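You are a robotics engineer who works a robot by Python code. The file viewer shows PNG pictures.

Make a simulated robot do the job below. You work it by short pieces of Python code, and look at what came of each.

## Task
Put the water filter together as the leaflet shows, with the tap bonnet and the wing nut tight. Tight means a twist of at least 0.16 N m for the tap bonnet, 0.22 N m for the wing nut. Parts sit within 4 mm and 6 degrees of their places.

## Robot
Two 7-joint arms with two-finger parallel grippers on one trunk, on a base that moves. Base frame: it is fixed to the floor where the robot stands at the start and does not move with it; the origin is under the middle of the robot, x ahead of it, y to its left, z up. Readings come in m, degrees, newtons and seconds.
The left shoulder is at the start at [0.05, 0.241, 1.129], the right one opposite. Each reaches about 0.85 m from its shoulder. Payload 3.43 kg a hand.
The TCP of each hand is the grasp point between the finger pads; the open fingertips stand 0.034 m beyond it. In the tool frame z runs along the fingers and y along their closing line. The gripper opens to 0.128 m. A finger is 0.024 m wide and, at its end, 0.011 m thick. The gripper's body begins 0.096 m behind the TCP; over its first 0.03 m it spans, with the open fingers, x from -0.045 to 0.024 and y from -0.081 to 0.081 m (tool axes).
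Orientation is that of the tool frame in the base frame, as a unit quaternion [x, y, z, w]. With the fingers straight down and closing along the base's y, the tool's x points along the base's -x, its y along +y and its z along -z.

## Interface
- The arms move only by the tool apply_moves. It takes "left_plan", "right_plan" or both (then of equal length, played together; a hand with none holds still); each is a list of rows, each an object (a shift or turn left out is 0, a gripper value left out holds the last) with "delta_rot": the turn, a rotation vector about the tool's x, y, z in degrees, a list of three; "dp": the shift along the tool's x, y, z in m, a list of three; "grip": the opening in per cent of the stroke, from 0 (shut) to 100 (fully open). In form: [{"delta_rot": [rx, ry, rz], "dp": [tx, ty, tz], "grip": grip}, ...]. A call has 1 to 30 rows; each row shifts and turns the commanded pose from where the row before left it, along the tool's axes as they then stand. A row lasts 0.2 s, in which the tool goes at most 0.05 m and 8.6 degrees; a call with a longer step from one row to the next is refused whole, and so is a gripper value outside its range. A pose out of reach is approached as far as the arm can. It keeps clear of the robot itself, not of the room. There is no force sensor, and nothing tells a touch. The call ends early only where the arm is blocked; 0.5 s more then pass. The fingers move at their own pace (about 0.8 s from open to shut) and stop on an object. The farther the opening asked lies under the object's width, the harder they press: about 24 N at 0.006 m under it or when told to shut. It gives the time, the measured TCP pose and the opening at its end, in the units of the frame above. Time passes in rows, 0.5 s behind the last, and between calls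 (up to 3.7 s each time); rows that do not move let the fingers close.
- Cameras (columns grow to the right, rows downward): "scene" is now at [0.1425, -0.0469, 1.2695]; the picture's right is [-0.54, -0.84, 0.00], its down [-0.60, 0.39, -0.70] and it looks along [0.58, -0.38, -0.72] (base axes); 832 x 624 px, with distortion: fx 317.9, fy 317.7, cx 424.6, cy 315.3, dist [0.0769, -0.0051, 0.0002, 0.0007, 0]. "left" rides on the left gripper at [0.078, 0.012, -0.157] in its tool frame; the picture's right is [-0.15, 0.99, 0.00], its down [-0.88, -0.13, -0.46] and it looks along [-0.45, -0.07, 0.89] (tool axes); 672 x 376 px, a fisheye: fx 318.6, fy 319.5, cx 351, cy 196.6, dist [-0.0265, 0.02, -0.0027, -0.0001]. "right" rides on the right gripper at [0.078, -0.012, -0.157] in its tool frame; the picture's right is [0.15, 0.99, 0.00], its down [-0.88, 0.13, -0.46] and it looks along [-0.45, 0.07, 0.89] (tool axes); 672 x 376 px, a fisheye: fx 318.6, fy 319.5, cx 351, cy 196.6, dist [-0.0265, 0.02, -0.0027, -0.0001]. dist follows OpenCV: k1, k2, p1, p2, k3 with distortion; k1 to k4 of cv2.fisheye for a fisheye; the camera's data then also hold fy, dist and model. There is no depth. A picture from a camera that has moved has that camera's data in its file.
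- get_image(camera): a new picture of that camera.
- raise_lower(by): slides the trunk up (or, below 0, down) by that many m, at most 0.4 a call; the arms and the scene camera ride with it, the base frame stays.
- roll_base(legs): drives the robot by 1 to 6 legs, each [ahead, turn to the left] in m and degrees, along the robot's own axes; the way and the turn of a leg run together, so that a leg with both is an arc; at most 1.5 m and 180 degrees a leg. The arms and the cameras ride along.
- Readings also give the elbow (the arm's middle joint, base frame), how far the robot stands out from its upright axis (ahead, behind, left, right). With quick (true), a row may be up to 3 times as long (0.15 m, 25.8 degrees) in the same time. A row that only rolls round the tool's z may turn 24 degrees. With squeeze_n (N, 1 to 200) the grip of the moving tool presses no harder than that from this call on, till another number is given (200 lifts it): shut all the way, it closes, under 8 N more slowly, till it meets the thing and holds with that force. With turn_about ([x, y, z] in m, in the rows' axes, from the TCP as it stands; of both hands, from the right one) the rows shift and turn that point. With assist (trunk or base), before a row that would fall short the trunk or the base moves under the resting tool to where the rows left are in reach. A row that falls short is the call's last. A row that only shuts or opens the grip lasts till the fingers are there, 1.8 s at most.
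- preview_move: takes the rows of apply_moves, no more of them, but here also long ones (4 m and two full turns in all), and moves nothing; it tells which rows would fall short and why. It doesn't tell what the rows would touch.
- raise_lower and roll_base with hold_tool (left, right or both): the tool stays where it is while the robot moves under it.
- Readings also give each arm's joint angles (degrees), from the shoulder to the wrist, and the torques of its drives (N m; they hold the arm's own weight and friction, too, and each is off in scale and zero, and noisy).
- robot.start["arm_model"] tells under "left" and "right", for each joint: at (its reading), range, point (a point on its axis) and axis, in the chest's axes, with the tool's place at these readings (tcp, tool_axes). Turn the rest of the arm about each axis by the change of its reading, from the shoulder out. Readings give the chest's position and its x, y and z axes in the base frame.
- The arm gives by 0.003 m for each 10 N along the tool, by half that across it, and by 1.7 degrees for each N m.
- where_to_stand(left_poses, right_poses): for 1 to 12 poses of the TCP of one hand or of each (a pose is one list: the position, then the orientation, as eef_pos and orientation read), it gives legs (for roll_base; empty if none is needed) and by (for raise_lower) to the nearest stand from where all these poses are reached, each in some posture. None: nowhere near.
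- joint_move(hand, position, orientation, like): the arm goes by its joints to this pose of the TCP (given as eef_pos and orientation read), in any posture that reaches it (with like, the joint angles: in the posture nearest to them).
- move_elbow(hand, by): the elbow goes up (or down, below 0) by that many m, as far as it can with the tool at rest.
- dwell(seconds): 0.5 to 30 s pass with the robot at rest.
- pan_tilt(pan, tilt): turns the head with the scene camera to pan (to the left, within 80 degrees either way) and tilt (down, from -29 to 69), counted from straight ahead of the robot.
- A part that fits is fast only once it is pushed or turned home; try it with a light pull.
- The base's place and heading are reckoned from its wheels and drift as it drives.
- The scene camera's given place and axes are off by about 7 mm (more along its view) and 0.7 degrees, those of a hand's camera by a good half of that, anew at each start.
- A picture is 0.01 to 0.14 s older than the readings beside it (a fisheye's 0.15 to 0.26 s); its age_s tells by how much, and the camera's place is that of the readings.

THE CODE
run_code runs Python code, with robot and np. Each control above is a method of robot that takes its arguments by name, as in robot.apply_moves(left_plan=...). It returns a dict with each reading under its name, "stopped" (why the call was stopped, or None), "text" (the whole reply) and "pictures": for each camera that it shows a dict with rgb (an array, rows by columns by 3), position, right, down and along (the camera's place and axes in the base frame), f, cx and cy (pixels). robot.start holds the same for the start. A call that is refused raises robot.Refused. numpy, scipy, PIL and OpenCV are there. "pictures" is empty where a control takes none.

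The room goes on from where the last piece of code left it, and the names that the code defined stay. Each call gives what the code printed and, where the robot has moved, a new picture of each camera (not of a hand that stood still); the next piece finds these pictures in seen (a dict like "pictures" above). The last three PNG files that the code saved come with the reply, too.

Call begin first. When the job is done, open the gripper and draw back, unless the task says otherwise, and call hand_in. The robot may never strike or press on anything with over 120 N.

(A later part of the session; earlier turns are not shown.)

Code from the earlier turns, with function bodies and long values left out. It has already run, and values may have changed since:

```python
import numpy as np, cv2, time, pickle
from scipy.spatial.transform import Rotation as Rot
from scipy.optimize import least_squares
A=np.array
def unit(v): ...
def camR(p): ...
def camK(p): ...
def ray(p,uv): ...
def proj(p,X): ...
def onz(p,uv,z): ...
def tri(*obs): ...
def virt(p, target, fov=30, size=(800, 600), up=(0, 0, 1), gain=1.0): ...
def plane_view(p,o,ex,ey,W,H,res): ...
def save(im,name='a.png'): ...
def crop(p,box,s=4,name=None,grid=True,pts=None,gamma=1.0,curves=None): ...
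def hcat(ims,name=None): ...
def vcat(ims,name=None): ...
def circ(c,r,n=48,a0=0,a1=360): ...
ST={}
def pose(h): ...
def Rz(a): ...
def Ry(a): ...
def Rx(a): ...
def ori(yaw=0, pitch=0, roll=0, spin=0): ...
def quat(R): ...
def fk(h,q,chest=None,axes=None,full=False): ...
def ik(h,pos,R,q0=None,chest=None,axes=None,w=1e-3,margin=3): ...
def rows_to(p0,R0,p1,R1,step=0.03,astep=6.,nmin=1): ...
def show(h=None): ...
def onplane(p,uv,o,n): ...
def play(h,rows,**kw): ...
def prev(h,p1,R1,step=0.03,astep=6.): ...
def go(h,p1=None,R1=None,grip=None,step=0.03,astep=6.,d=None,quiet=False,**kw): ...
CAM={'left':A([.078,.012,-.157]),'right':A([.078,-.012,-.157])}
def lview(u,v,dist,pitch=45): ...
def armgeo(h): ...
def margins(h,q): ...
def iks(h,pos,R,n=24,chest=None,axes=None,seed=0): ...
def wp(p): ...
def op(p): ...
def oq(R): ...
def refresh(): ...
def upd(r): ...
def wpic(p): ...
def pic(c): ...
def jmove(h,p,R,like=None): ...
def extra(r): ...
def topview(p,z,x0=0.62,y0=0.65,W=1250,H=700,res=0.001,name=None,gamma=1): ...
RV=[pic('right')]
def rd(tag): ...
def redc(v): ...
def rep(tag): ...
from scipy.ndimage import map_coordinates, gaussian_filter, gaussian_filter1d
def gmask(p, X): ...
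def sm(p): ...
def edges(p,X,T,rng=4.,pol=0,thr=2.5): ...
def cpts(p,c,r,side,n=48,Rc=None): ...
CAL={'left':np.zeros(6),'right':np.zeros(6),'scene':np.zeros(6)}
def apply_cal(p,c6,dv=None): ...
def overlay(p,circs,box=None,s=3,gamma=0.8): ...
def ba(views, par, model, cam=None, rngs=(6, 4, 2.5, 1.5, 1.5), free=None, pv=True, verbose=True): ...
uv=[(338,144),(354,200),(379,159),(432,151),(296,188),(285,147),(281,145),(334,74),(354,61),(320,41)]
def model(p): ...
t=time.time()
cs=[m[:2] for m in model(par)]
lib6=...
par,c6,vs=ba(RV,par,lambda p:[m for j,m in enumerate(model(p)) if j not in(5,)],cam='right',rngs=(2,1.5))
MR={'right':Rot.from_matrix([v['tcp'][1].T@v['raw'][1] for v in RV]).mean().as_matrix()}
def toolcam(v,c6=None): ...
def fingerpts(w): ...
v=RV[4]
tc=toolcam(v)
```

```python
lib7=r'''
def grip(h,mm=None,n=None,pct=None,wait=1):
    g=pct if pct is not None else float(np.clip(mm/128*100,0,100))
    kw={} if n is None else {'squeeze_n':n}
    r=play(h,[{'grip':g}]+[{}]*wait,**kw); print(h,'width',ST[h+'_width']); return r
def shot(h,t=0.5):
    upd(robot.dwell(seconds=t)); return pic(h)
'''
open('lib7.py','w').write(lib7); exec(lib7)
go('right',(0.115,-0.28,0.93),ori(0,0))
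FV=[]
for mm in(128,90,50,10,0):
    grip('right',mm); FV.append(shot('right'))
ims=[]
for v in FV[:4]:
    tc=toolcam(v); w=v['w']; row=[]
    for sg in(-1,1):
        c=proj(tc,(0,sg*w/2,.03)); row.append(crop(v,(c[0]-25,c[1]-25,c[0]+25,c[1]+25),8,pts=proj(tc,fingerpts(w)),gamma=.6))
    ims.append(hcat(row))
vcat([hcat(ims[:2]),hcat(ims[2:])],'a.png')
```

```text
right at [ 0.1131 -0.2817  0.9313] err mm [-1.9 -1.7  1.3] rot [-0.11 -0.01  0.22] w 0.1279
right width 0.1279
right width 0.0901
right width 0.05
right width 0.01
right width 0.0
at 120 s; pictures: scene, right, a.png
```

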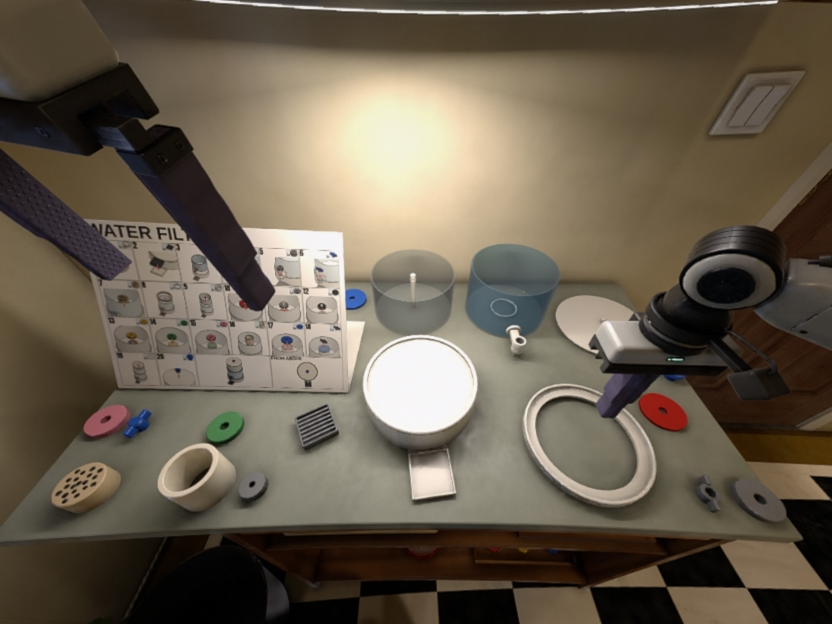

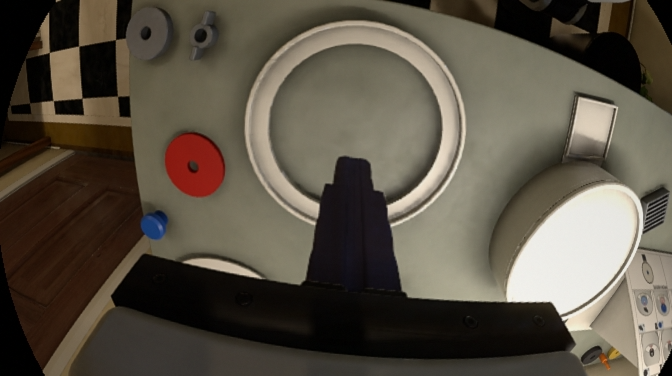

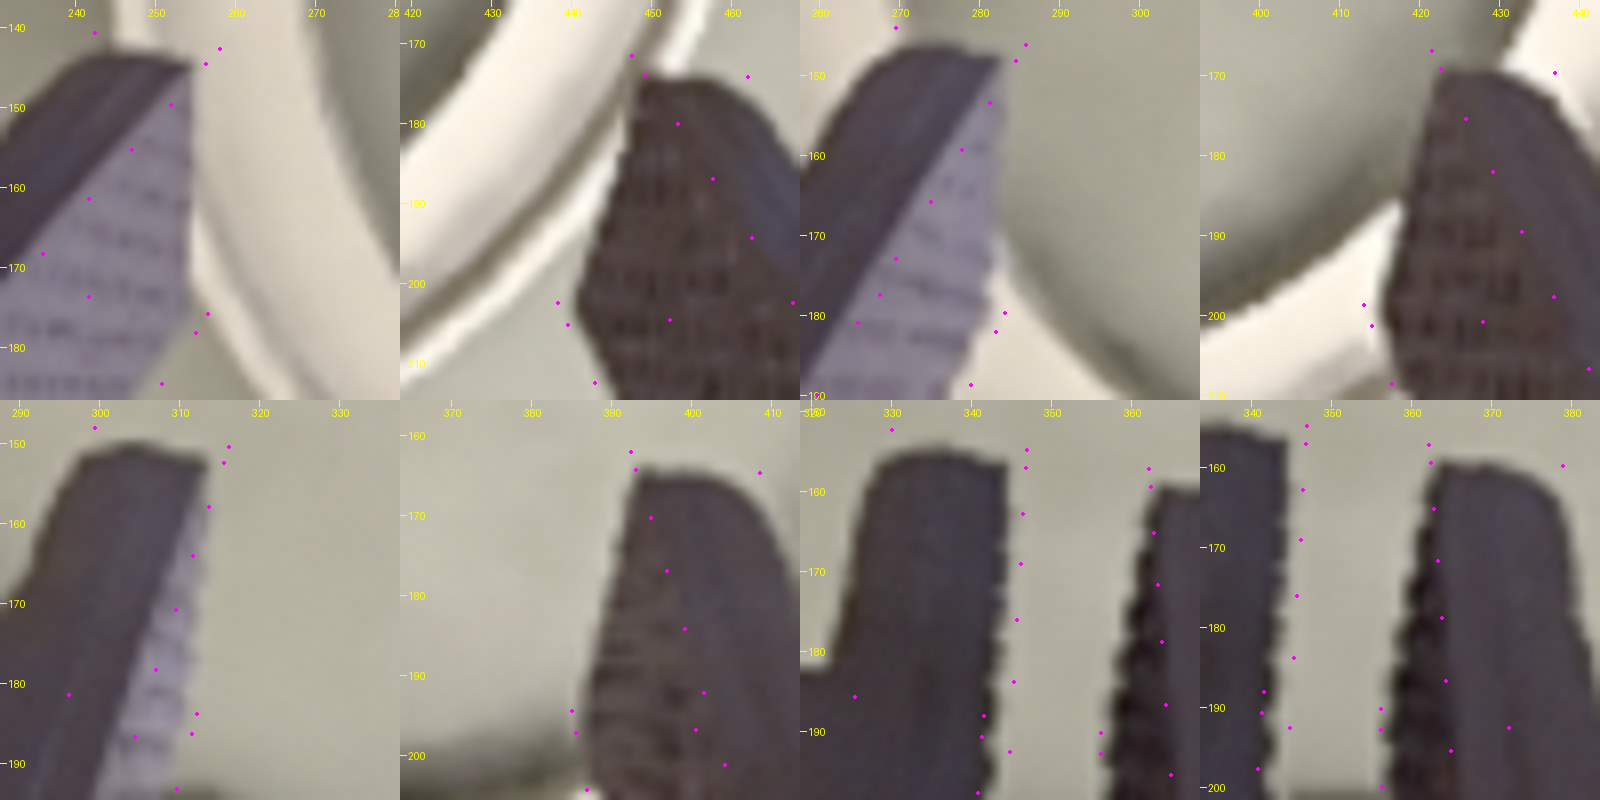

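```python
CAL['right']=c6+A([.0004,0,.001,0,0,0])
lib8=r'''
def calib(p):
    q=apply_cal(p,CAL[p['cam']])
    for k in('position','right','down','along'): p[k]=q[k]
    h=p['cam']
    if h in MR:
        R=p['raw'][1]@MR[h].T; p['tcp0']=p['tcp']; p['tcp']=(p['raw'][0]-R@CAM[h],R)
def jac(h,q=None):
    q=A(ST[h+'_joint angles'] if q is None else q,float); p,R=fk(h,q); J=np.zeros((6,7))
    for i in range(7):
        d=np.zeros(7); d[i]=0.01; p2,R2=fk(h,q+d)
        J[:3,i]=(p2-p)/np.radians(.01); J[3:,i]=Rot.from_matrix(R2@R.T).as_rotvec()/np.radians(.01)
    return J
def tq(h): return A(ST[h+'_joint torques'],float)
def force(h,t0):
    # force that the tool exerts, from the change of torques
    J=jac(h)[:3]; w=1/A([.5,.5,.3,.3,.12,.12,.05])
    return np.linalg.lstsq(J.T*w[:,None],(tq(h)-t0)*w,rcond=None)[0]
def rel(h,d=(0,0,0),rv=(0,0,0),n=1,hold=0,g=None,**kw):
    # shift d / turn rv (deg) in the work frame, from the commanded pose
    p,R=pose(h); rows=rows_to(p,R,p+A(d,float),Rot.from_rotvec(np.radians(rv)).as_matrix()@R,nmin=n)
    if g is not None: rows[0]['grip']=float(g)
    return play(h,rows+[{}]*hold,**kw)
'''
open('lib8.py','w').write(lib8); exec(lib8)
go('right',(0.109,-0.28,0.850),ori(0,0),step=0.015); rel('right',(0,0,-.001)); t0=tq('right'); z0=pose('right')[0][2]
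for i in range(9):
    rel('right',(0,0,-.0018),hold=1); v=pic('right')
    F=force('right',t0); print('cmd %.1f'%(1000*(z0-.0018*(i+1))),(pose('right')[0]*1000).round(1),round(v['tcp'][0][2]*1000,1),round(fk('right',ST['right_joint angles'])[0][2]*1000,1),tq('right'),F.round(1),ST['stopped'])
    if F[2]<-14: break
rel('right',(0,0,.05),n=2); print(pose('right')[0])
```

```text
right at [ 0.1126 -0.2793  0.8496] err mm [ 3.6  0.7 -0.4] rot [-0.03  0.23 -0.36] w 0.0
cmd 846.3 [ 110.1 -279.2  846.9] 846.7 846.7 [ 7.33  5.4   3.91  2.26 -0.05  0.05 -0.03] [ 0.1  0.3 -0.3] None
cmd 844.5 [ 111.4 -278.7  844.3] 845.6 844.5 [ 7.5   5.53  3.98  2.27 -0.05  0.06 -0.03] [0.1 0.3 0. ] None
cmd 842.7 [ 110.  -279.2  843.9] 843.3 843.1 [ 7.42  6.63  3.99  2.65 -0.05  0.08  0.03] [-0.1  0.1  0.7] None
cmd 840.9 [ 111.4 -279.5  841.8] 840.6 841.2 [ 7.49  5.46  3.88  2.25 -0.06  0.09  0.01] [ 0.2  0.4 -0.3] None
cmd 839.1 [ 110.8 -279.6  840.3] 839.3 839.8 [ 7.32  5.23  3.7   2.25 -0.05  0.06 -0.03] [ 0.1  0.4 -0.8] None
cmd 837.3 [ 111.7 -279.9  838. ] 837.7 837.0 [ 7.4   5.65  3.89  2.42 -0.06  0.07 -0.02] [ 0.   0.3 -0.1] None
cmd 835.5 [ 110.7 -279.7  836.8] 836.1 835.6 [ 7.18  6.61  3.8   2.58 -0.06  0.08  0.05] [-0.1  0.1 -0. ] None
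cmd 833.7 [ 109.6 -279.3  834.6] 834.0 833.5 [ 7.47  5.46  3.87  2.31 -0.06  0.02 -0.01] [-0.   0.2 -0.1] None
cmd 831.9 [ 109.8 -279.2  834.5] 834.0 833.3 [ 8.01  5.34  3.92  2.1  -0.24  0.33 -0.01] [ 1.4  0.6 -1. ] None
[ 0.109  -0.277   0.8848]
at 127 s; pictures: scene, right
```

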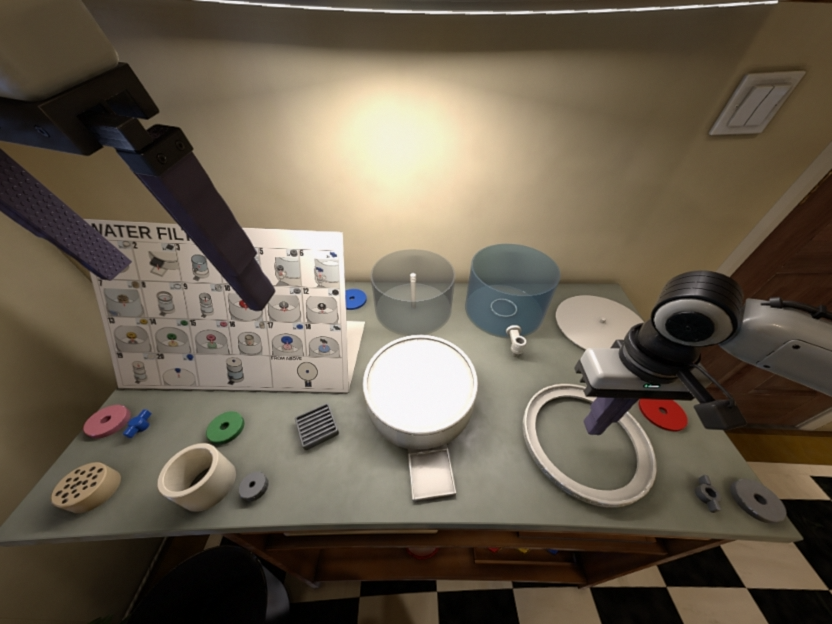

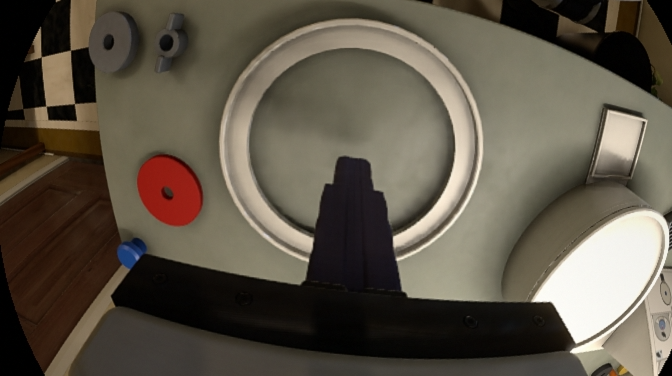

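```python
go('right',(0.109,-0.28,0.840),ori(0,0),step=0.015); rel('right',(0,0,-.001)); t0=tq('right'); z0=pose('right')[0][2]
for i in range(8):
    rel('right',(0,0,-.0015),hold=1); v=pic('right')
    F=force('right',t0); print('cmd %.1f'%(1000*(z0-.0015*(i+1))),(pose('right')[0]*1000).round(1),round(v['tcp'][0][2]*1000,1),round(fk('right',ST['right_joint angles'])[0][2]*1000,1),tq('right'),F.round(1),ST['stopped'])
    if F[2]<-12: break
upd(robot.dwell(seconds=1)); print('dwell',force('right',t0))
play('right',[{}]); print('zero',force('right',t0))
rel('right',(0,0,.05),n=2); print(pose('right')[0])
```

```text
right at [ 0.1113 -0.2824  0.8371] err mm [ 2.3 -2.4 -2.9] rot [-0.03  0.23 -0.36] w 0.0
cmd 835.0 [ 111.8 -281.   834.9] 834.8 834.0 [ 7.43  6.62  3.78  2.74 -0.06  0.05  0.05] [-0.2  0.1  0.5] None
cmd 833.5 [ 110.6 -281.3  833.9] 832.2 833.4 [ 7.58  5.76  3.77  2.48 -0.02  0.03 -0.01] [-0.1  0.3  0.2] None
cmd 832.0 [ 110.6 -281.3  833.9] 832.2 833.6 [ 6.47  6.88  3.37  1.72 -0.13 -0.04 -0.04] [ 0.2 -0.7 -2.2] None
cmd 830.5 [ 110.6 -281.3  833.9] 835.3 834.1 [ 5.76  6.03  2.86  1.25 -0.39  0.14 -0.03] [ 1.5 -0.5 -5.6] None
cmd 829.0 [ 110.6 -281.3  833.9] 835.3 833.6 [ 6.14  4.74  2.47  1.54 -0.15  0.4   0.01] [ 1.5  1.1 -6.3] None
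cmd 827.5 [ 110.6 -281.2  833.9] 834.1 833.6 [4.38 4.17 1.59 1.5  0.01 0.4  0.  ] [ 1.   1.8 -9.5] None
cmd 826.0 [ 110.6 -281.2  833.9] 834.1 833.4 [ 3.39  3.46  1.27  0.58 -0.41  1.22  0.02] [  4.6   3.1 -15.4] None
dwell [  3.9379   2.9316 -13.9406]
zero [  4.0439   3.0314 -13.7516]
[ 0.1127 -0.2818  0.876 ]
at 134 s; pictures: scene, right
```

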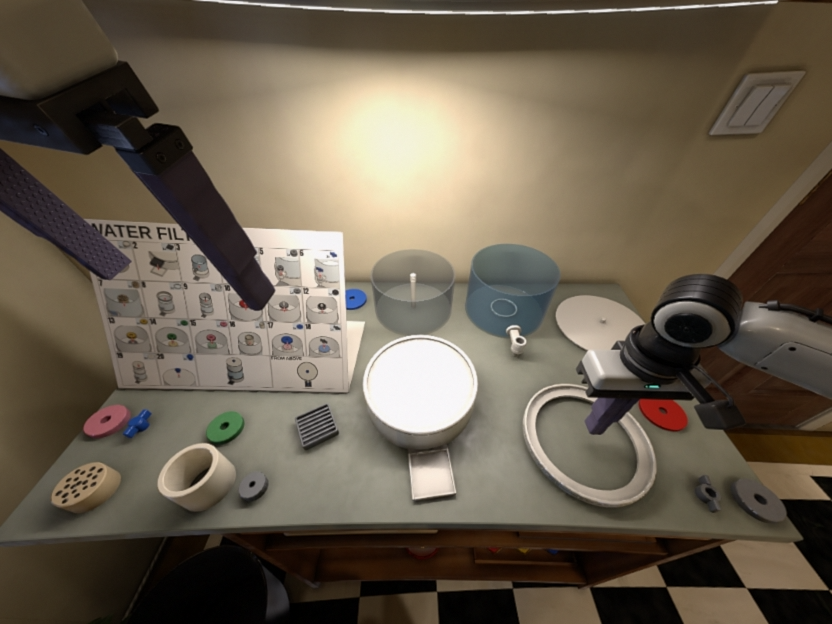

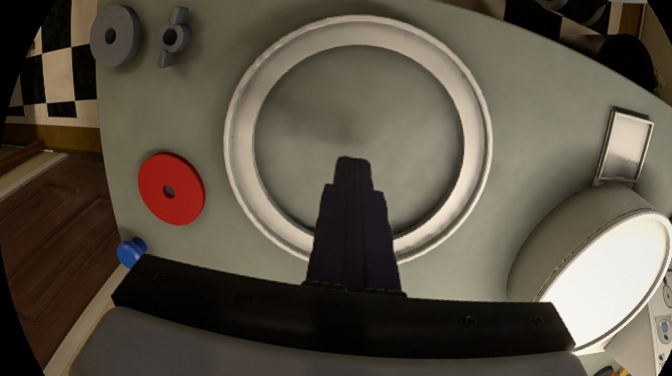

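```python
lib9=r'''
CMD={}
def sync(h=None):
    for hh in([h] if h else ['left','right']): CMD[hh]=pose(hh)
def play(h,rows,free=True,**kw):
    r=None
    if h not in CMD: sync(h)
    for i in range(0,len(rows),30):
        ch=rows[i:i+30]
        r=upd(robot.apply_moves(**{h+'_plan':ch},**kw))
        p,R=CMD[h]; p0=p; R0=R
        for w in ch:
            p=p+R@A(w.get('dp',[0,0,0]),float); R=R@Rot.from_rotvec(np.radians(w.get('delta_rot',[0,0,0]))).as_matrix()
        mp,mR=pose(h); e=extra(r); er=Rot.from_matrix(mR@R.T).as_rotvec()
        if e: print('NOTE',e)
        if r['stopped'] or (free and (np.linalg.norm(mp-p)>0.008 or np.linalg.norm(er)>0.04)):
            print('STOP/SHORT:',r['stopped'],'off mm',((mp-p)*1000).round(1),'deg',np.degrees(er).round(1)); sync(h); ST['short']=True; return r
        if free and (np.linalg.norm(p-p0)>0.008 or not np.allclose(R,R0,atol=0.03)):
            p=p+0.3*(mp-p); R=Rot.from_rotvec(0.3*er).as_matrix()@R
        CMD[h]=(p,R)
    ST['short']=False
    return r
def go(h,p1=None,R1=None,g=None,step=0.03,astep=6.,d=None,quiet=False,hold=0,**kw):
    if h not in CMD: sync(h)
    p0,R0=CMD[h]
    p1=p0 if p1 is None else A(p1,float)
    if d is not None: p1=p1+A(d,float)
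    R1=R0 if R1 is None else R1
    rows=rows_to(p0,R0,p1,R1,step,astep)
    if g is not None: rows[0]['grip']=float(np.clip(g/1.28,0,100))
    r=play(h,rows+[{}]*hold,**kw)
    p,R=pose(h)
    if not quiet: print(h,'at',p,'err',((p-p1)*1000).round(1),np.degrees(Rot.from_matrix(R@R1.T).as_rotvec()).round(1),'w',ST[h+'_width'],'q',np.round(ST[h+'_joint angles']).astype(int))
    if ST['short'] and not kw.get('free') is False: raise RuntimeError('move fell short')
    return r
def rel(h,d=(0,0,0),rv=(0,0,0),n=1,hold=0,g=None,**kw):
    if h not in CMD: sync(h)
    p,R=CMD[h]; rows=rows_to(p,R,p+A(d,float),Rot.from_rotvec(np.radians(rv)).as_matrix()@R,nmin=n)
    if g is not None: rows[0]['grip']=float(np.clip(g/1.28,0,100))
    return play(h,rows+[{}]*hold,**kw)
def grip(h,mm=None,n=None,wait=1):
    kw={} if n is None else {'squeeze_n':n}
    r=play(h,[{'grip':float(np.clip(mm/1.28,0,100))}]+[{}]*wait,free=False,**kw); print(h,'width',ST[h+'_width']); return r
def jmove(h,p,R,like=None):
    kw={} if like is None else {'like':[float(x) for x in like]}
    r=upd(robot.joint_move(hand=h,position=[float(x) for x in op(p)],orientation=oq(R),**kw))
    if r['stopped']: print('STOPPED',r['stopped'])
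    sync(h); show(h); return r
'''
open('lib9.py','w').write(lib9); exec(lib9); sync()
go('right',(0.05,-0.35,1.0),ori(0,0),g=128)
go('left',(0.06,0.35,1.03),ori(0,0))
q=A(ST['left_joint angles']); q2=q.copy(); q2[4]+=180; q2[5]*=-1; q2[6]+=180; print(q2)
r=jmove('left',(0.06,0.35,1.03),ori(0,0),like=q2)
```

```text
right at [ 0.0484 -0.3502  1.0017] err [-1.6 -0.2  1.7] [ 0.1 -0.2 -0.1] w 0.1278 q [ 58  82 -50 128  92 -99  45]
left at [0.056  0.3494 1.029 ] err [-4.  -0.6 -1. ] [-0.1 -0.4 -0. ] w 0.128 q [ 100   81  -89  126  -83   97 -135]
[100.   81.3 -89.3 125.8  97.2 -97.3  44.6]
left p [0.0599 0.3506 1.0276] z [-0.002 -0.    -1.   ] y [ 0.  1. -0.] w 0.128 q [88.0, 80.2, -75.8, 124.6, 96.8, -100.1, 44.9]
at 144 s; pictures: scene, right, left
```

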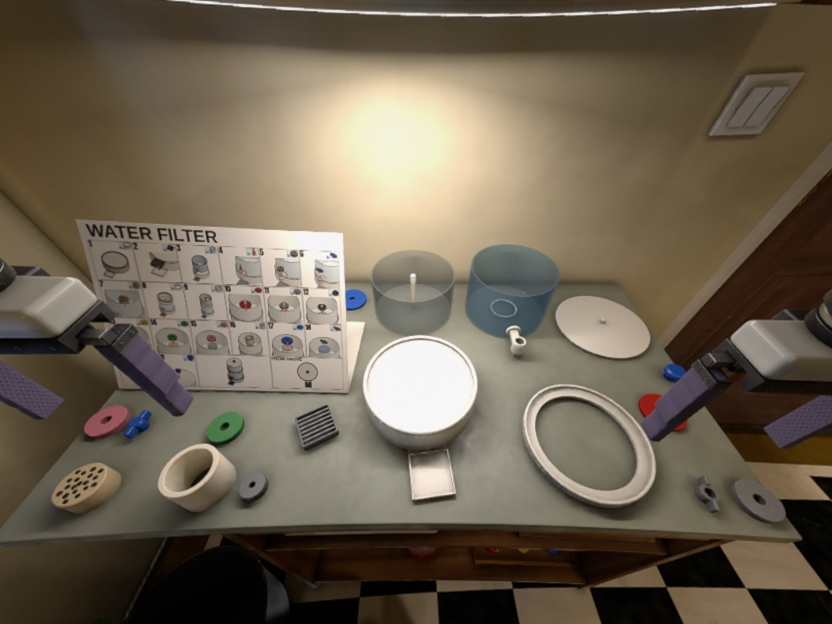

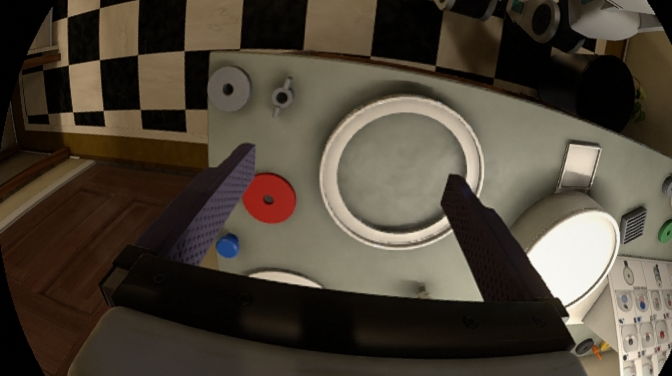

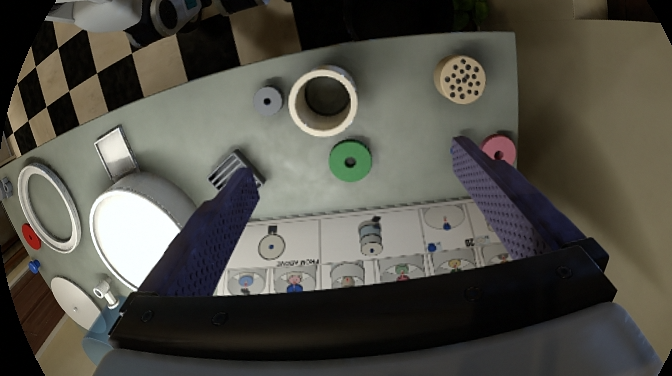

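```python
LV=[shot('left')]
views=[((0.11,0.35,0.94),ori(0,0)),((0.08,0.45,0.94),ori(0,20)),((0.08,0.47,0.94),ori(45,10)),((0.08,0.42,0.95),ori(95,0)),
       ((0.09,0.33,0.97),ori(30,-10,-12)),((0.07,0.28,0.94),ori(-45,15)),((0.07,0.33,0.94),ori(-90,0)),((0.06,0.40,0.97),ori(-140,-5)),((0.08,0.42,0.98),ori(-70,5,12)),((0.12,0.2,0.94),ori(0,15))]
for p,R in views:
    go('left',p,R); LV.append(shot('left'))
vcat([hcat([v['rgb'] for v in LV[i:i+2]]) for i in (1,3,5)],'a.png')
vcat([hcat([v['rgb'] for v in LV[i:i+2]]) for i in (7,9)],'b.png')
```

```text
left at [0.1082 0.3492 0.9444] err [-1.8 -0.8  4.4] [-0.   0.1 -0. ] w 0.128 q [ 78  73 -81 115  86 -89  42]
left at [0.0802 0.4501 0.9392] err [ 0.2  0.1 -0.8] [-0.1 -0.1 -0. ] w 0.128 q [ 72 102 -84 125  77 -60  27]
left at [0.079  0.4693 0.9422] err [-1.  -0.7  2.2] [ 0.1 -0.2  0.2] w 0.128 q [ 71  92 -78 118  78 -80  72]
left at [0.0807 0.4182 0.9516] err [ 0.7 -1.8  1.6] [ 0.1 -0.1 -0.1] w 0.128 q [ 71  85 -74 115  87 -88 124]
left at [0.0901 0.3313 0.9693] err [ 0.1  1.3 -0.7] [ 0.1 -0.3 -0.2] w 0.128 q [ 70  79 -69 113 101 -86  62]
left at [0.0718 0.2794 0.9408] err [ 1.8 -0.6  0.8] [-0.3  0.2 -0.1] w 0.128 q [ 63  81 -70 133  81 -73   6]
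left at [0.0705 0.3304 0.94  ] err [0.5 0.4 0. ] [-0.  -0.3 -0. ] w 0.128 q [ 67  76 -72 125  83 -89 -42]
left at [0.0604 0.3996 0.9714] err [ 0.4 -0.4  1.4] [-0.   0.2  0. ] w 0.128 q [  68   88  -68  125   84  -89 -103]
left at [0.0805 0.4192 0.981 ] err [ 0.5 -0.8  1. ] [-0.2  0.  -0.1] w 0.128 q [ 66  96 -66 125  86 -77 -41]
left at [0.1187 0.2008 0.9409] err [-1.3  0.8  0.9] [ 0.2 -0.3  0.2] w 0.128 q [ 63  52 -69 129  62 -95  71]
at 171 s; pictures: scene, left, a.png, b.png
```

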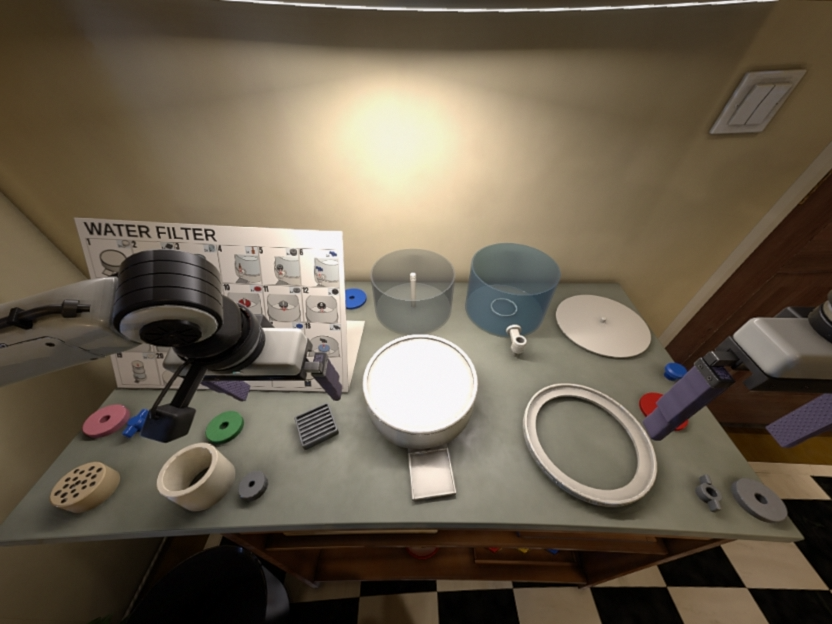

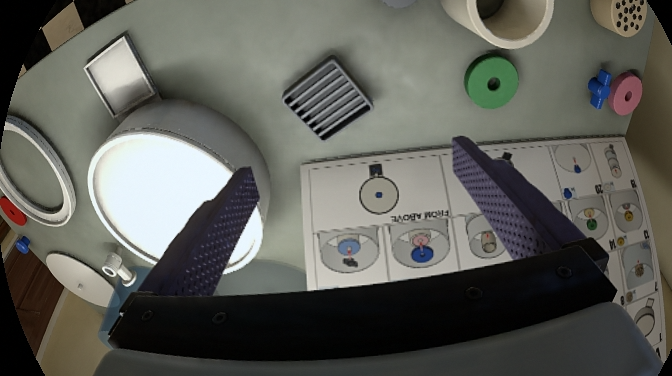

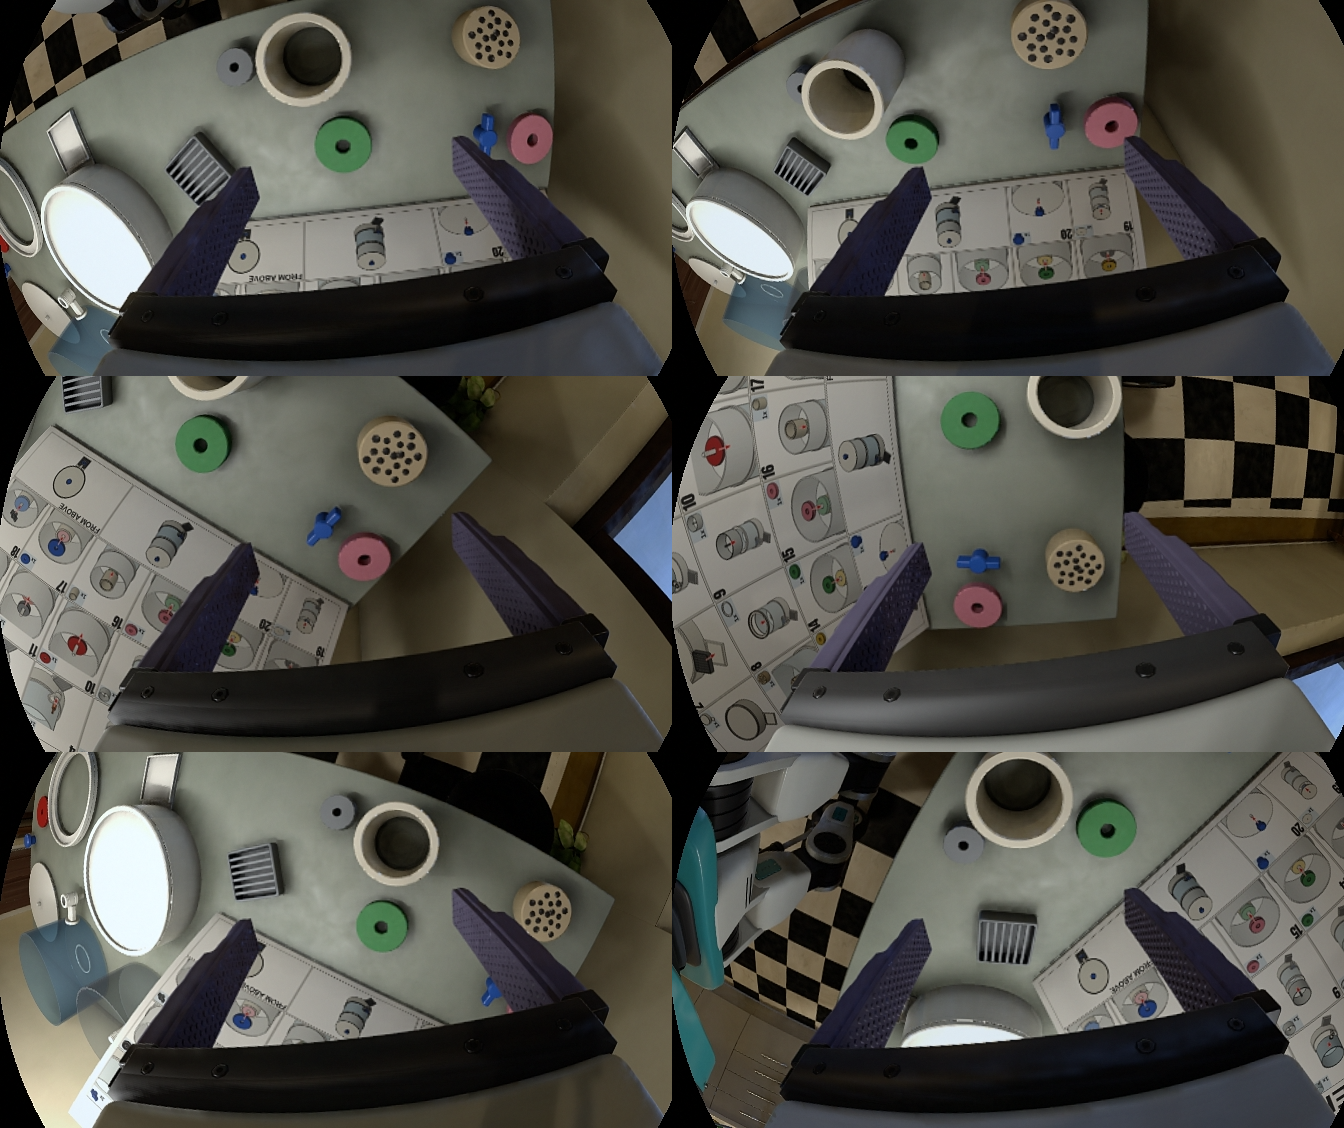

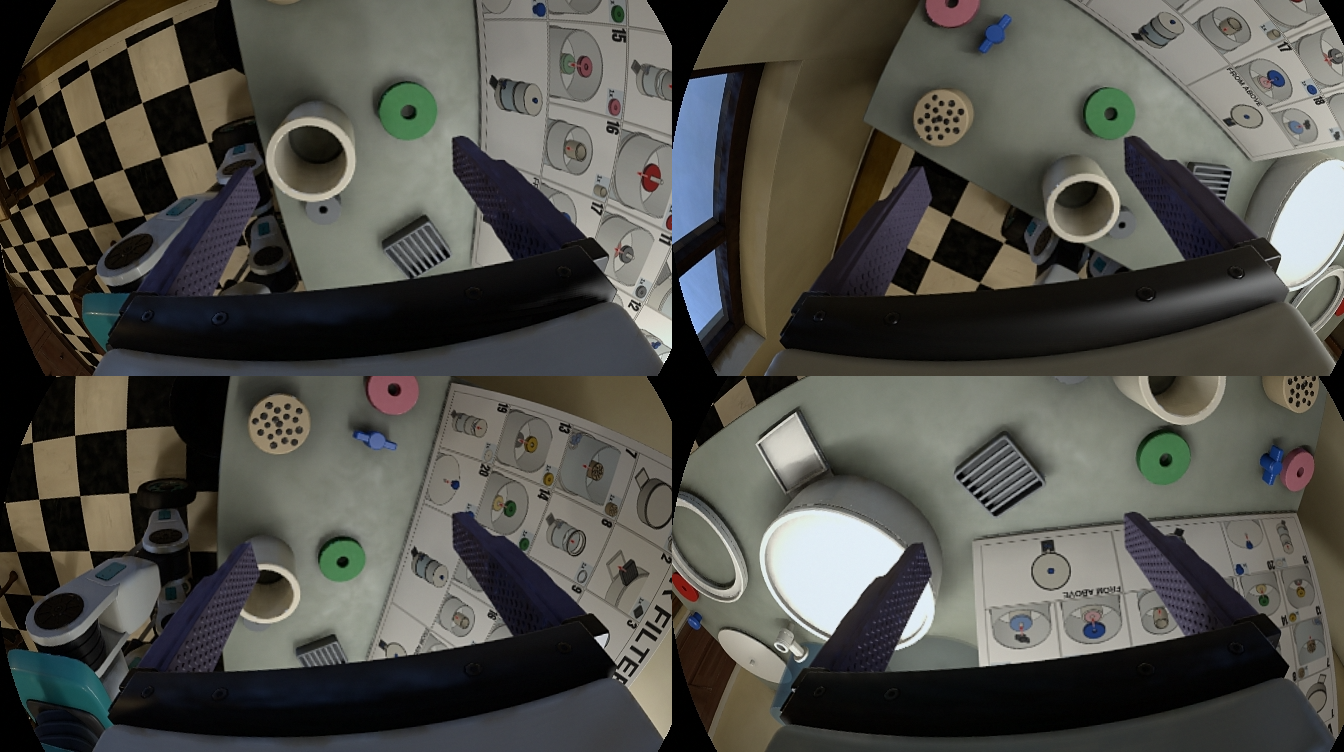

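```python
MR['left']=Rot.from_matrix([v['tcp'][1].T@v['raw'][1] for v in LV]).mean().as_matrix(); print(MR['left'].T)
T_=lambda *a: tri(*[(LV[i],uv) for i,uv in a])
G=T_((1,(343,145)),(2,(239,142)),(3,(200,69)),(4,(297,45)),(5,(381,175)),(6,(435,78)),(7,(408,112)));print(G)
Pk=T_((1,(531,139)),(2,(439,126)),(3,(363,184)),(4,(305,231)),(9,(393,13)));print(Pk)
B=T_((1,(234,67)),(5,(337,59)),(6,(291,93)),(7,(323,210)));print(B)
Sl=T_((1,(303,61)),(2,(171,100)),(5,(396,91)),(7,(310,159)),(8,(411,207)));print(Sl)
St=T_((1,(491,37)),(2,(379,35)),(3,(391,76)),(4,(402,189)),(8,(269,118)),(9,(278,48)));print(St)
parL=dict(zt=.802,gx=G[0][0],gy=G[0][1],gz=G[0][2],gr=.026,gh=.0065,px=Pk[0][0],py=Pk[0][1],pz=Pk[0][2],pr=.026,bx=B[0][0],by=B[0][1],bz=B[0][2],bh=.004,br=.017,
          sx=Sl[0][0],sy=Sl[0][1],sz=Sl[0][2],so=.034,si=.027,tx=St[0][0],ty=St[0][1],tz=St[0][2],tr=.028)
def modelL(p):
    return [((p['gx'],p['gy'],p['gz']),p['gr'],'far2'),((p['gx'],p['gy'],p['zt']),p['gr'],'near2'),((p['gx'],p['gy'],p['gz']),p['gh'],'all'),
            ((p['px'],p['py'],p['pz']),p['pr'],'far2'),((p['px'],p['py'],p['pz']),p['gh'],'near'),
            ((p['bx'],p['by'],p['bz']),p['bh'],'all'),((p['bx'],p['by'],p['bz']),p['br'],'far2'),
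            ((p['sx'],p['sy'],p['sz']),p['so'],'all'),((p['sx'],p['sy'],p['sz']),p['si'],'all'),((p['tx'],p['ty'],p['tz']),p['tr'],'far2')]
parL,c6,vs=ba(LV,parL,modelL,cam='left',rngs=(4,3,2,1.5))
cs=[m[:2] for m in modelL(parL)]
v=LV[4]; tc=toolcam(v,c6)
vcat([overlay(vs[2],cs,(110,0,490,180),3),hcat([crop(v,(220,150,280,215),8,pts=proj(tc,fingerpts(.128)),gamma=.6),crop(v,(435,120,495,185),8,pts=proj(tc,fingerpts(.128)),gamma=.6)])],'a.png')
```

```text
[[-0.1454  0.9894 -0.0007]
 [-0.8803 -0.1297 -0.4564]
 [-0.4516 -0.0658  0.8898]]
(array([0.1246, 0.3385, 0.8087]), [2.6, 2.6, 3.2, 2.9, 1.0, 4.9, 3.2])
(array([0.1412, 0.5382, 0.8069]), [3.3, 1.6, 1.9, 1.3, 1.7])
(array([0.0292, 0.2497, 0.805 ]), [1.3, 1.6, 3.5, 2.0])
(array([0.037 , 0.323 , 0.8591]), [2.2, 3.2, 2.8, 2.4, 3.1])
(array([0.0336, 0.483 , 0.8242]), [4.9, 1.6, 3.9, 1.5, 1.4, 1.0])
zt=812.3(1.3) gx=124.9(0.3) gy=338.4(0.3) gz=812.0(1.3) gr=26.7(0.1) gh=6.9(0.1) px=141.1(0.5) py=535.0(0.5) pz=812.3(1.3) pr=26.6(0.2) bx=31.4(0.3) by=253.6(0.4) bz=816.0(1.3) bh=4.2(0.1) br=18.1(0.2) sx=38.0(0.3) sy=324.0(0.3) sz=865.8(1.2) so=34.7(0.1) si=28.1(0.1) tx=35.6(0.3) ty=480.9(0.4) tz=833.0(1.4) tr=27.5(0.2)
resid {0: (213, 0.2), 1: (141, 0.22), 2: (264, 0.15), 3: (112, 0.13), 4: (84, 0.11), 5: (180, 0.16), 6: (93, 0.31), 7: (453, 0.17), 8: (378, 0.23), 9: (169, 0.17)}
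cal mm [-0.62  1.22  4.84] deg [-0.07 -0.01  0.33] sd [0.34 0.65 0.94 1.1  1.23 1.76]
view noise [0.3  0.63 0.43] [0.02 0.01 0.01]
at 171 s; pictures: a.png
```

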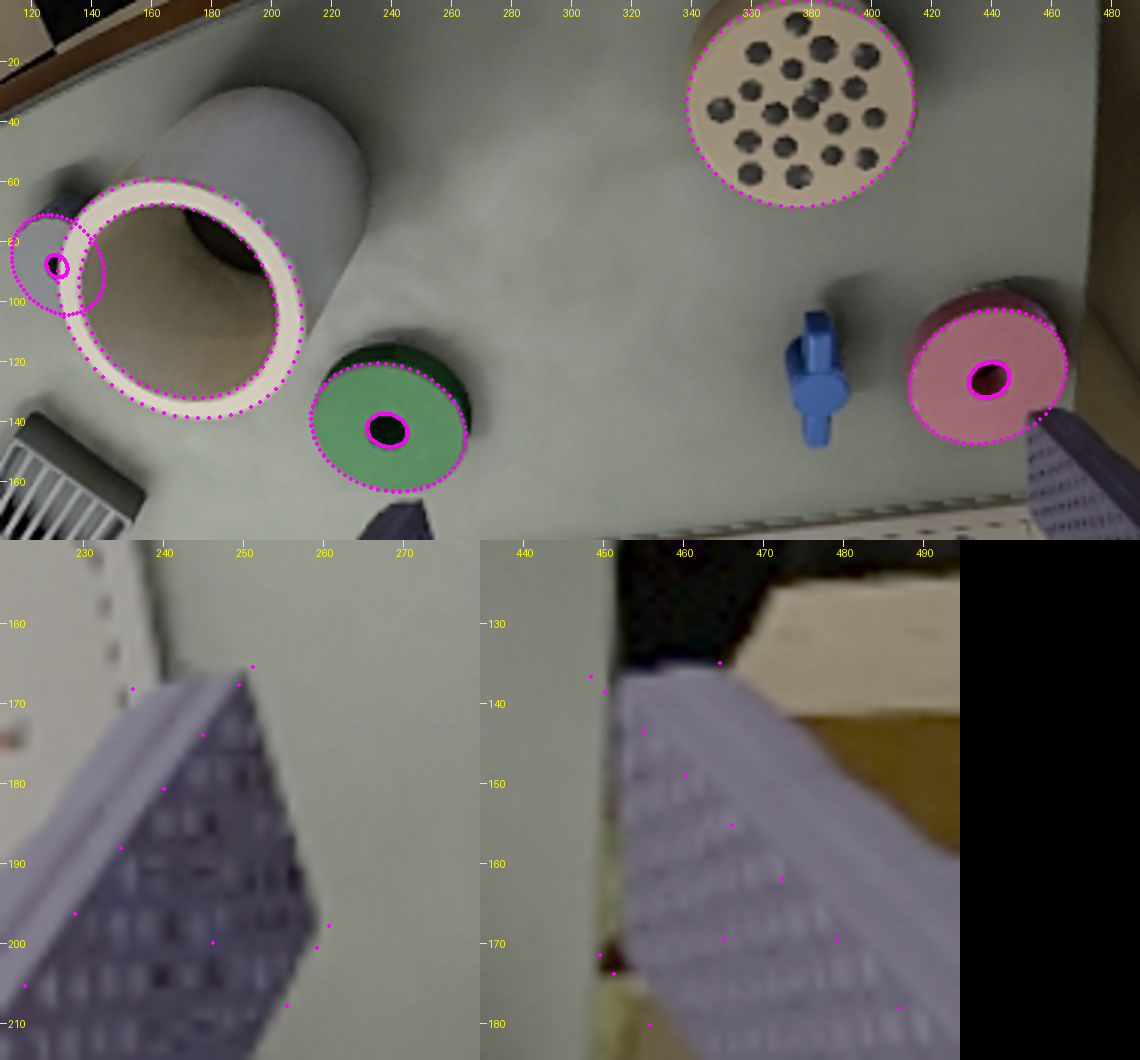

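```python
CAL['left']=c6+A([-.0004,0,.0005,0,0,0])
for v in LV+RV+FV: 
    v['tcp']=v.get('tcp0',v['tcp']); calib(v)
go('left',(0.03,0.33,1.03),ori(0,0))
go('right',(0.2,-0.2,1.03),ori(20,15))
BV=[shot('right')]
p,R=(0.36,-0.05,1.03),ori(50,35); print(ik('right',A(p),R), prev('right',p,R))
```

```text
left at [0.0289 0.3284 1.0303] err [-1.1 -1.6  0.3] [-0.2 -0.3 -0.1] w 0.128 q [  69   81  -54  133   98 -103   52]
right at [ 0.1995 -0.2014  1.03  ] err [-0.5 -1.4 -0. ] [-0.1  0.1 -0.2] w 0.1278 q [  72   46  -58  110   75 -100   38]
(array([ 74.3512,  22.2683, -59.8423,  73.2771,  71.8813, -73.0533,  -6.055 ]), 0.00015158297752002035) every row is in reach
at 176 s; pictures: scene, right, left
```

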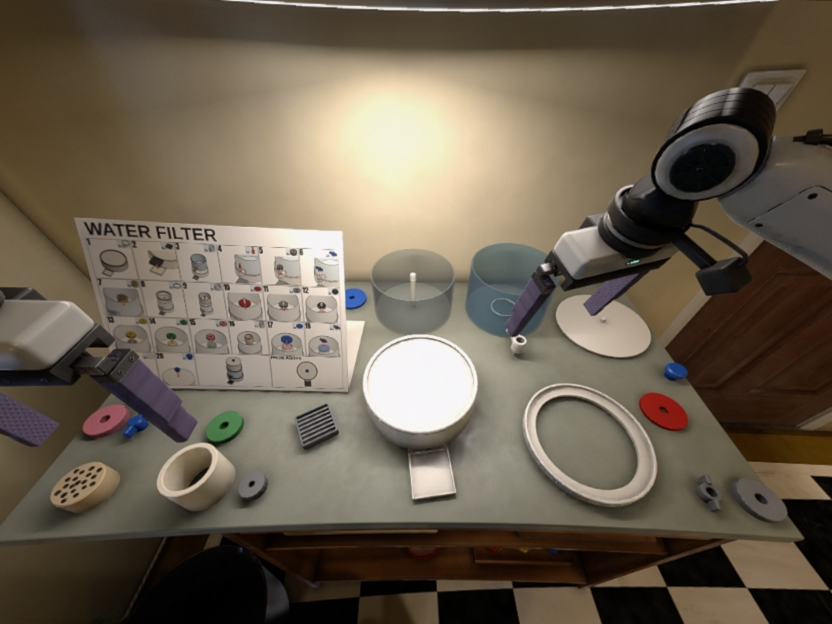

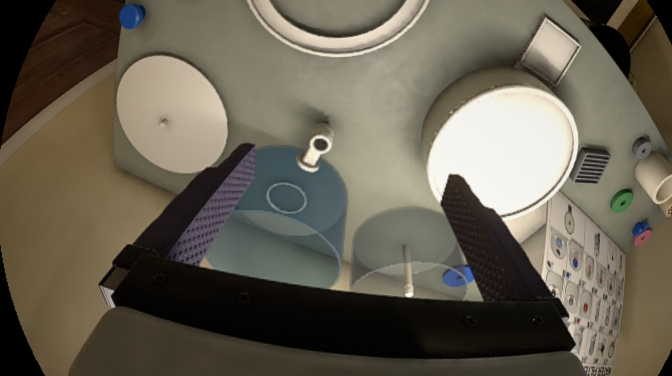

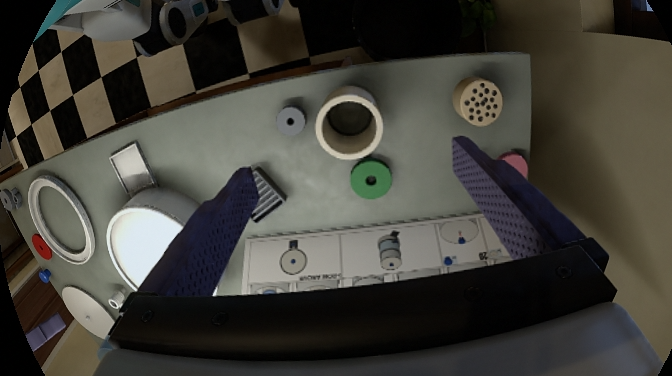

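```python
go('right',(0.36,-0.2,1.03),ori(0,25)); BV.append(shot('right'))
go('right',(0.36,-0.05,1.02),ori(50,35)); BV.append(shot('right'))
p,R=(0.43,-0.02,1.0),ori(70,40); print(ik('right',A(p),R)); t=prev('right',p,R); print(t)
if 'every' in t: go('right',p,R); BV.append(shot('right'))
save(virt(BV[-1],(0.42,0.28,0.88),70,(1300,1000)),'a.png')
hcat([BV[1]['rgb'],BV[2]['rgb']],'b.png')
```

```text
right at [ 0.3594 -0.2008  1.0326] err [-0.6 -0.8  2.6] [-0.5  0.3 -0.2] w 0.1278 q [ 78  31 -62  79  58 -90  40]
right at [ 0.3596 -0.0484  1.0197] err [-0.4  1.6 -0.3] [ 0.2  0.1 -0.2] w 0.1278 q [ 74  22 -61  74  72 -72  -5]
(array([ 86.1378,  -3.6401, -67.4792,   7.5145, 102.8552, -69.2943, -66.0011]), 3.429973993818852)
right hand would fall short: row 4 (row 4: the arm is stretched; short by 0.004 m and 1.0 degrees; no clear posture reaches the last pose from here; it does with the base 0.1 m ahead and 0.0 to the left; it does with the tool turned by [-7.0, -9.0, -10.0] degrees about the base axes; with assist the robot looks for a place from which the rows are in reach)
at 181 s; pictures: scene, right, a.png, b.png
```

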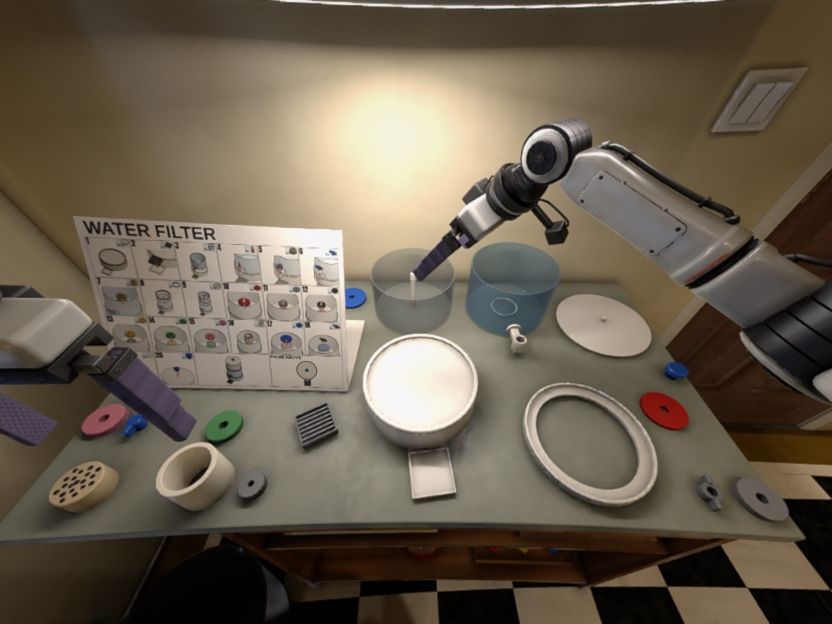

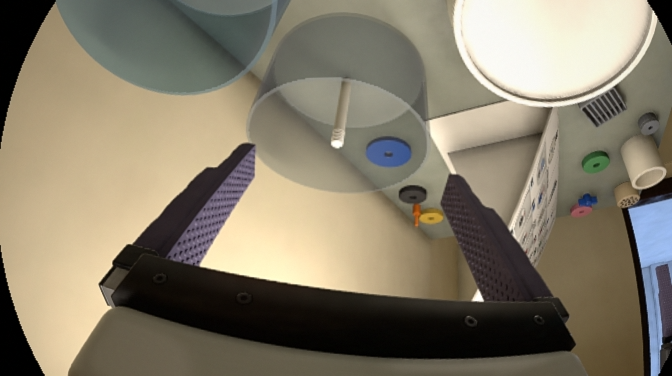

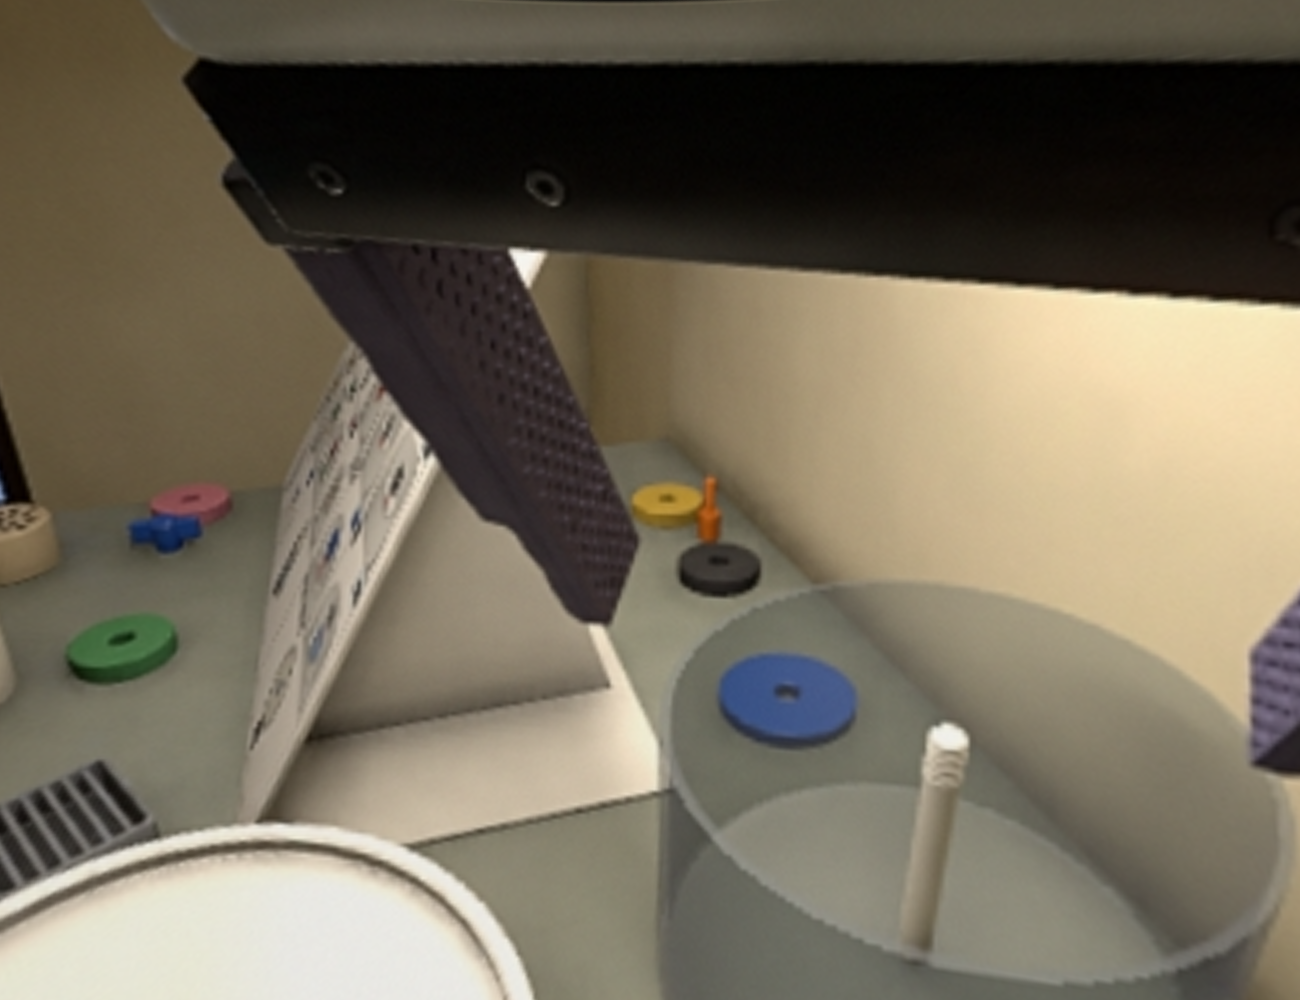

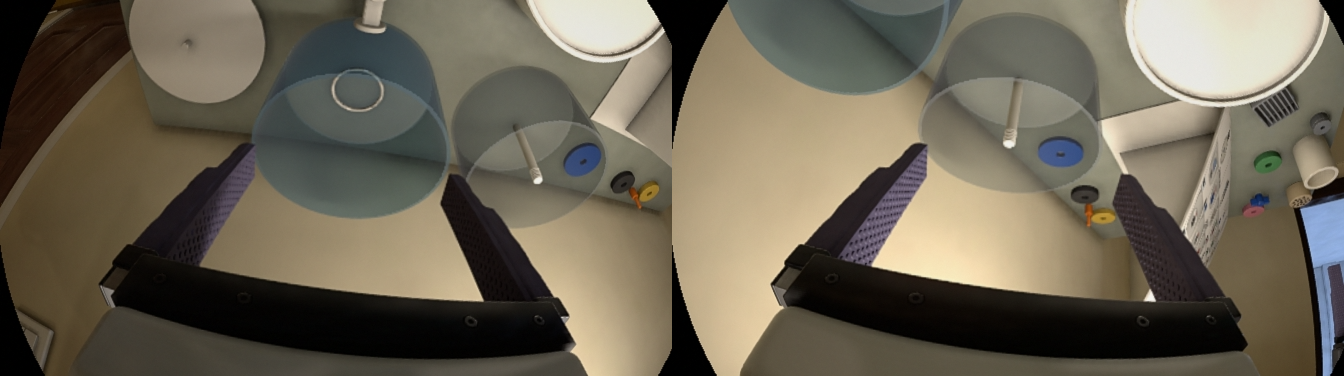

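```python
b0,b1,b2=BV[:3]
for n,uv in dict(blue=(388.5,152.5),black=(412.5,193),yellow=(431,216)).items(): print(n,onz(b2,uv,0.811))
print('stem foot',onz(b2,(416.5,205),0.801))
print('rod top',tri((b1,(538,179)),(b2,(337,144)),(b0,(409,293))))
print('rod foot',tri((b1,(516,126)),(b2,(347,79)),(b0,(405,247))))
print('table back corners',onz(b1,(153,124),0.801),onz(b2,(432,238),0.801),onz(b0,(115,165),.801))
print('leaflet base corner',onz(b2,(429,121),0.804),'prop',onz(b2,(447,152),0.804),onz(b2,(541,135),.804))
s5=pic('scene')
crop(b2,(380,90,600,310),5,'a.png')
hcat([topview(b1,0.92,0.58,0.15,900,560,0.0005),topview(b0,0.87,0.34,0.14,560,660,0.0005,gamma=1.5)],'b.png')
```

```text
blue [0.4572 0.1713 0.811 ]
black [0.4739 0.3031 0.811 ]
yellow [0.4765 0.4118 0.811 ]
stem foot [0.4934 0.3698 0.801 ]
rod top (array([0.4409, 0.0268, 0.8997]), [0.5, 1.1, 0.3])
rod foot (array([0.4323, 0.017 , 0.8127]), [0.8, 0.7, 0.7])
table back corners [ 0.5422 -0.5264  0.801 ] [0.5272 0.5608 0.801 ] [ 0.5403 -0.5208  0.801 ]
leaflet base corner [0.3761 0.1368 0.804 ] prop [0.3763 0.2153 0.804 ] [0.2242 0.2282 0.804 ]
at 181 s; pictures: a.png, b.png
```

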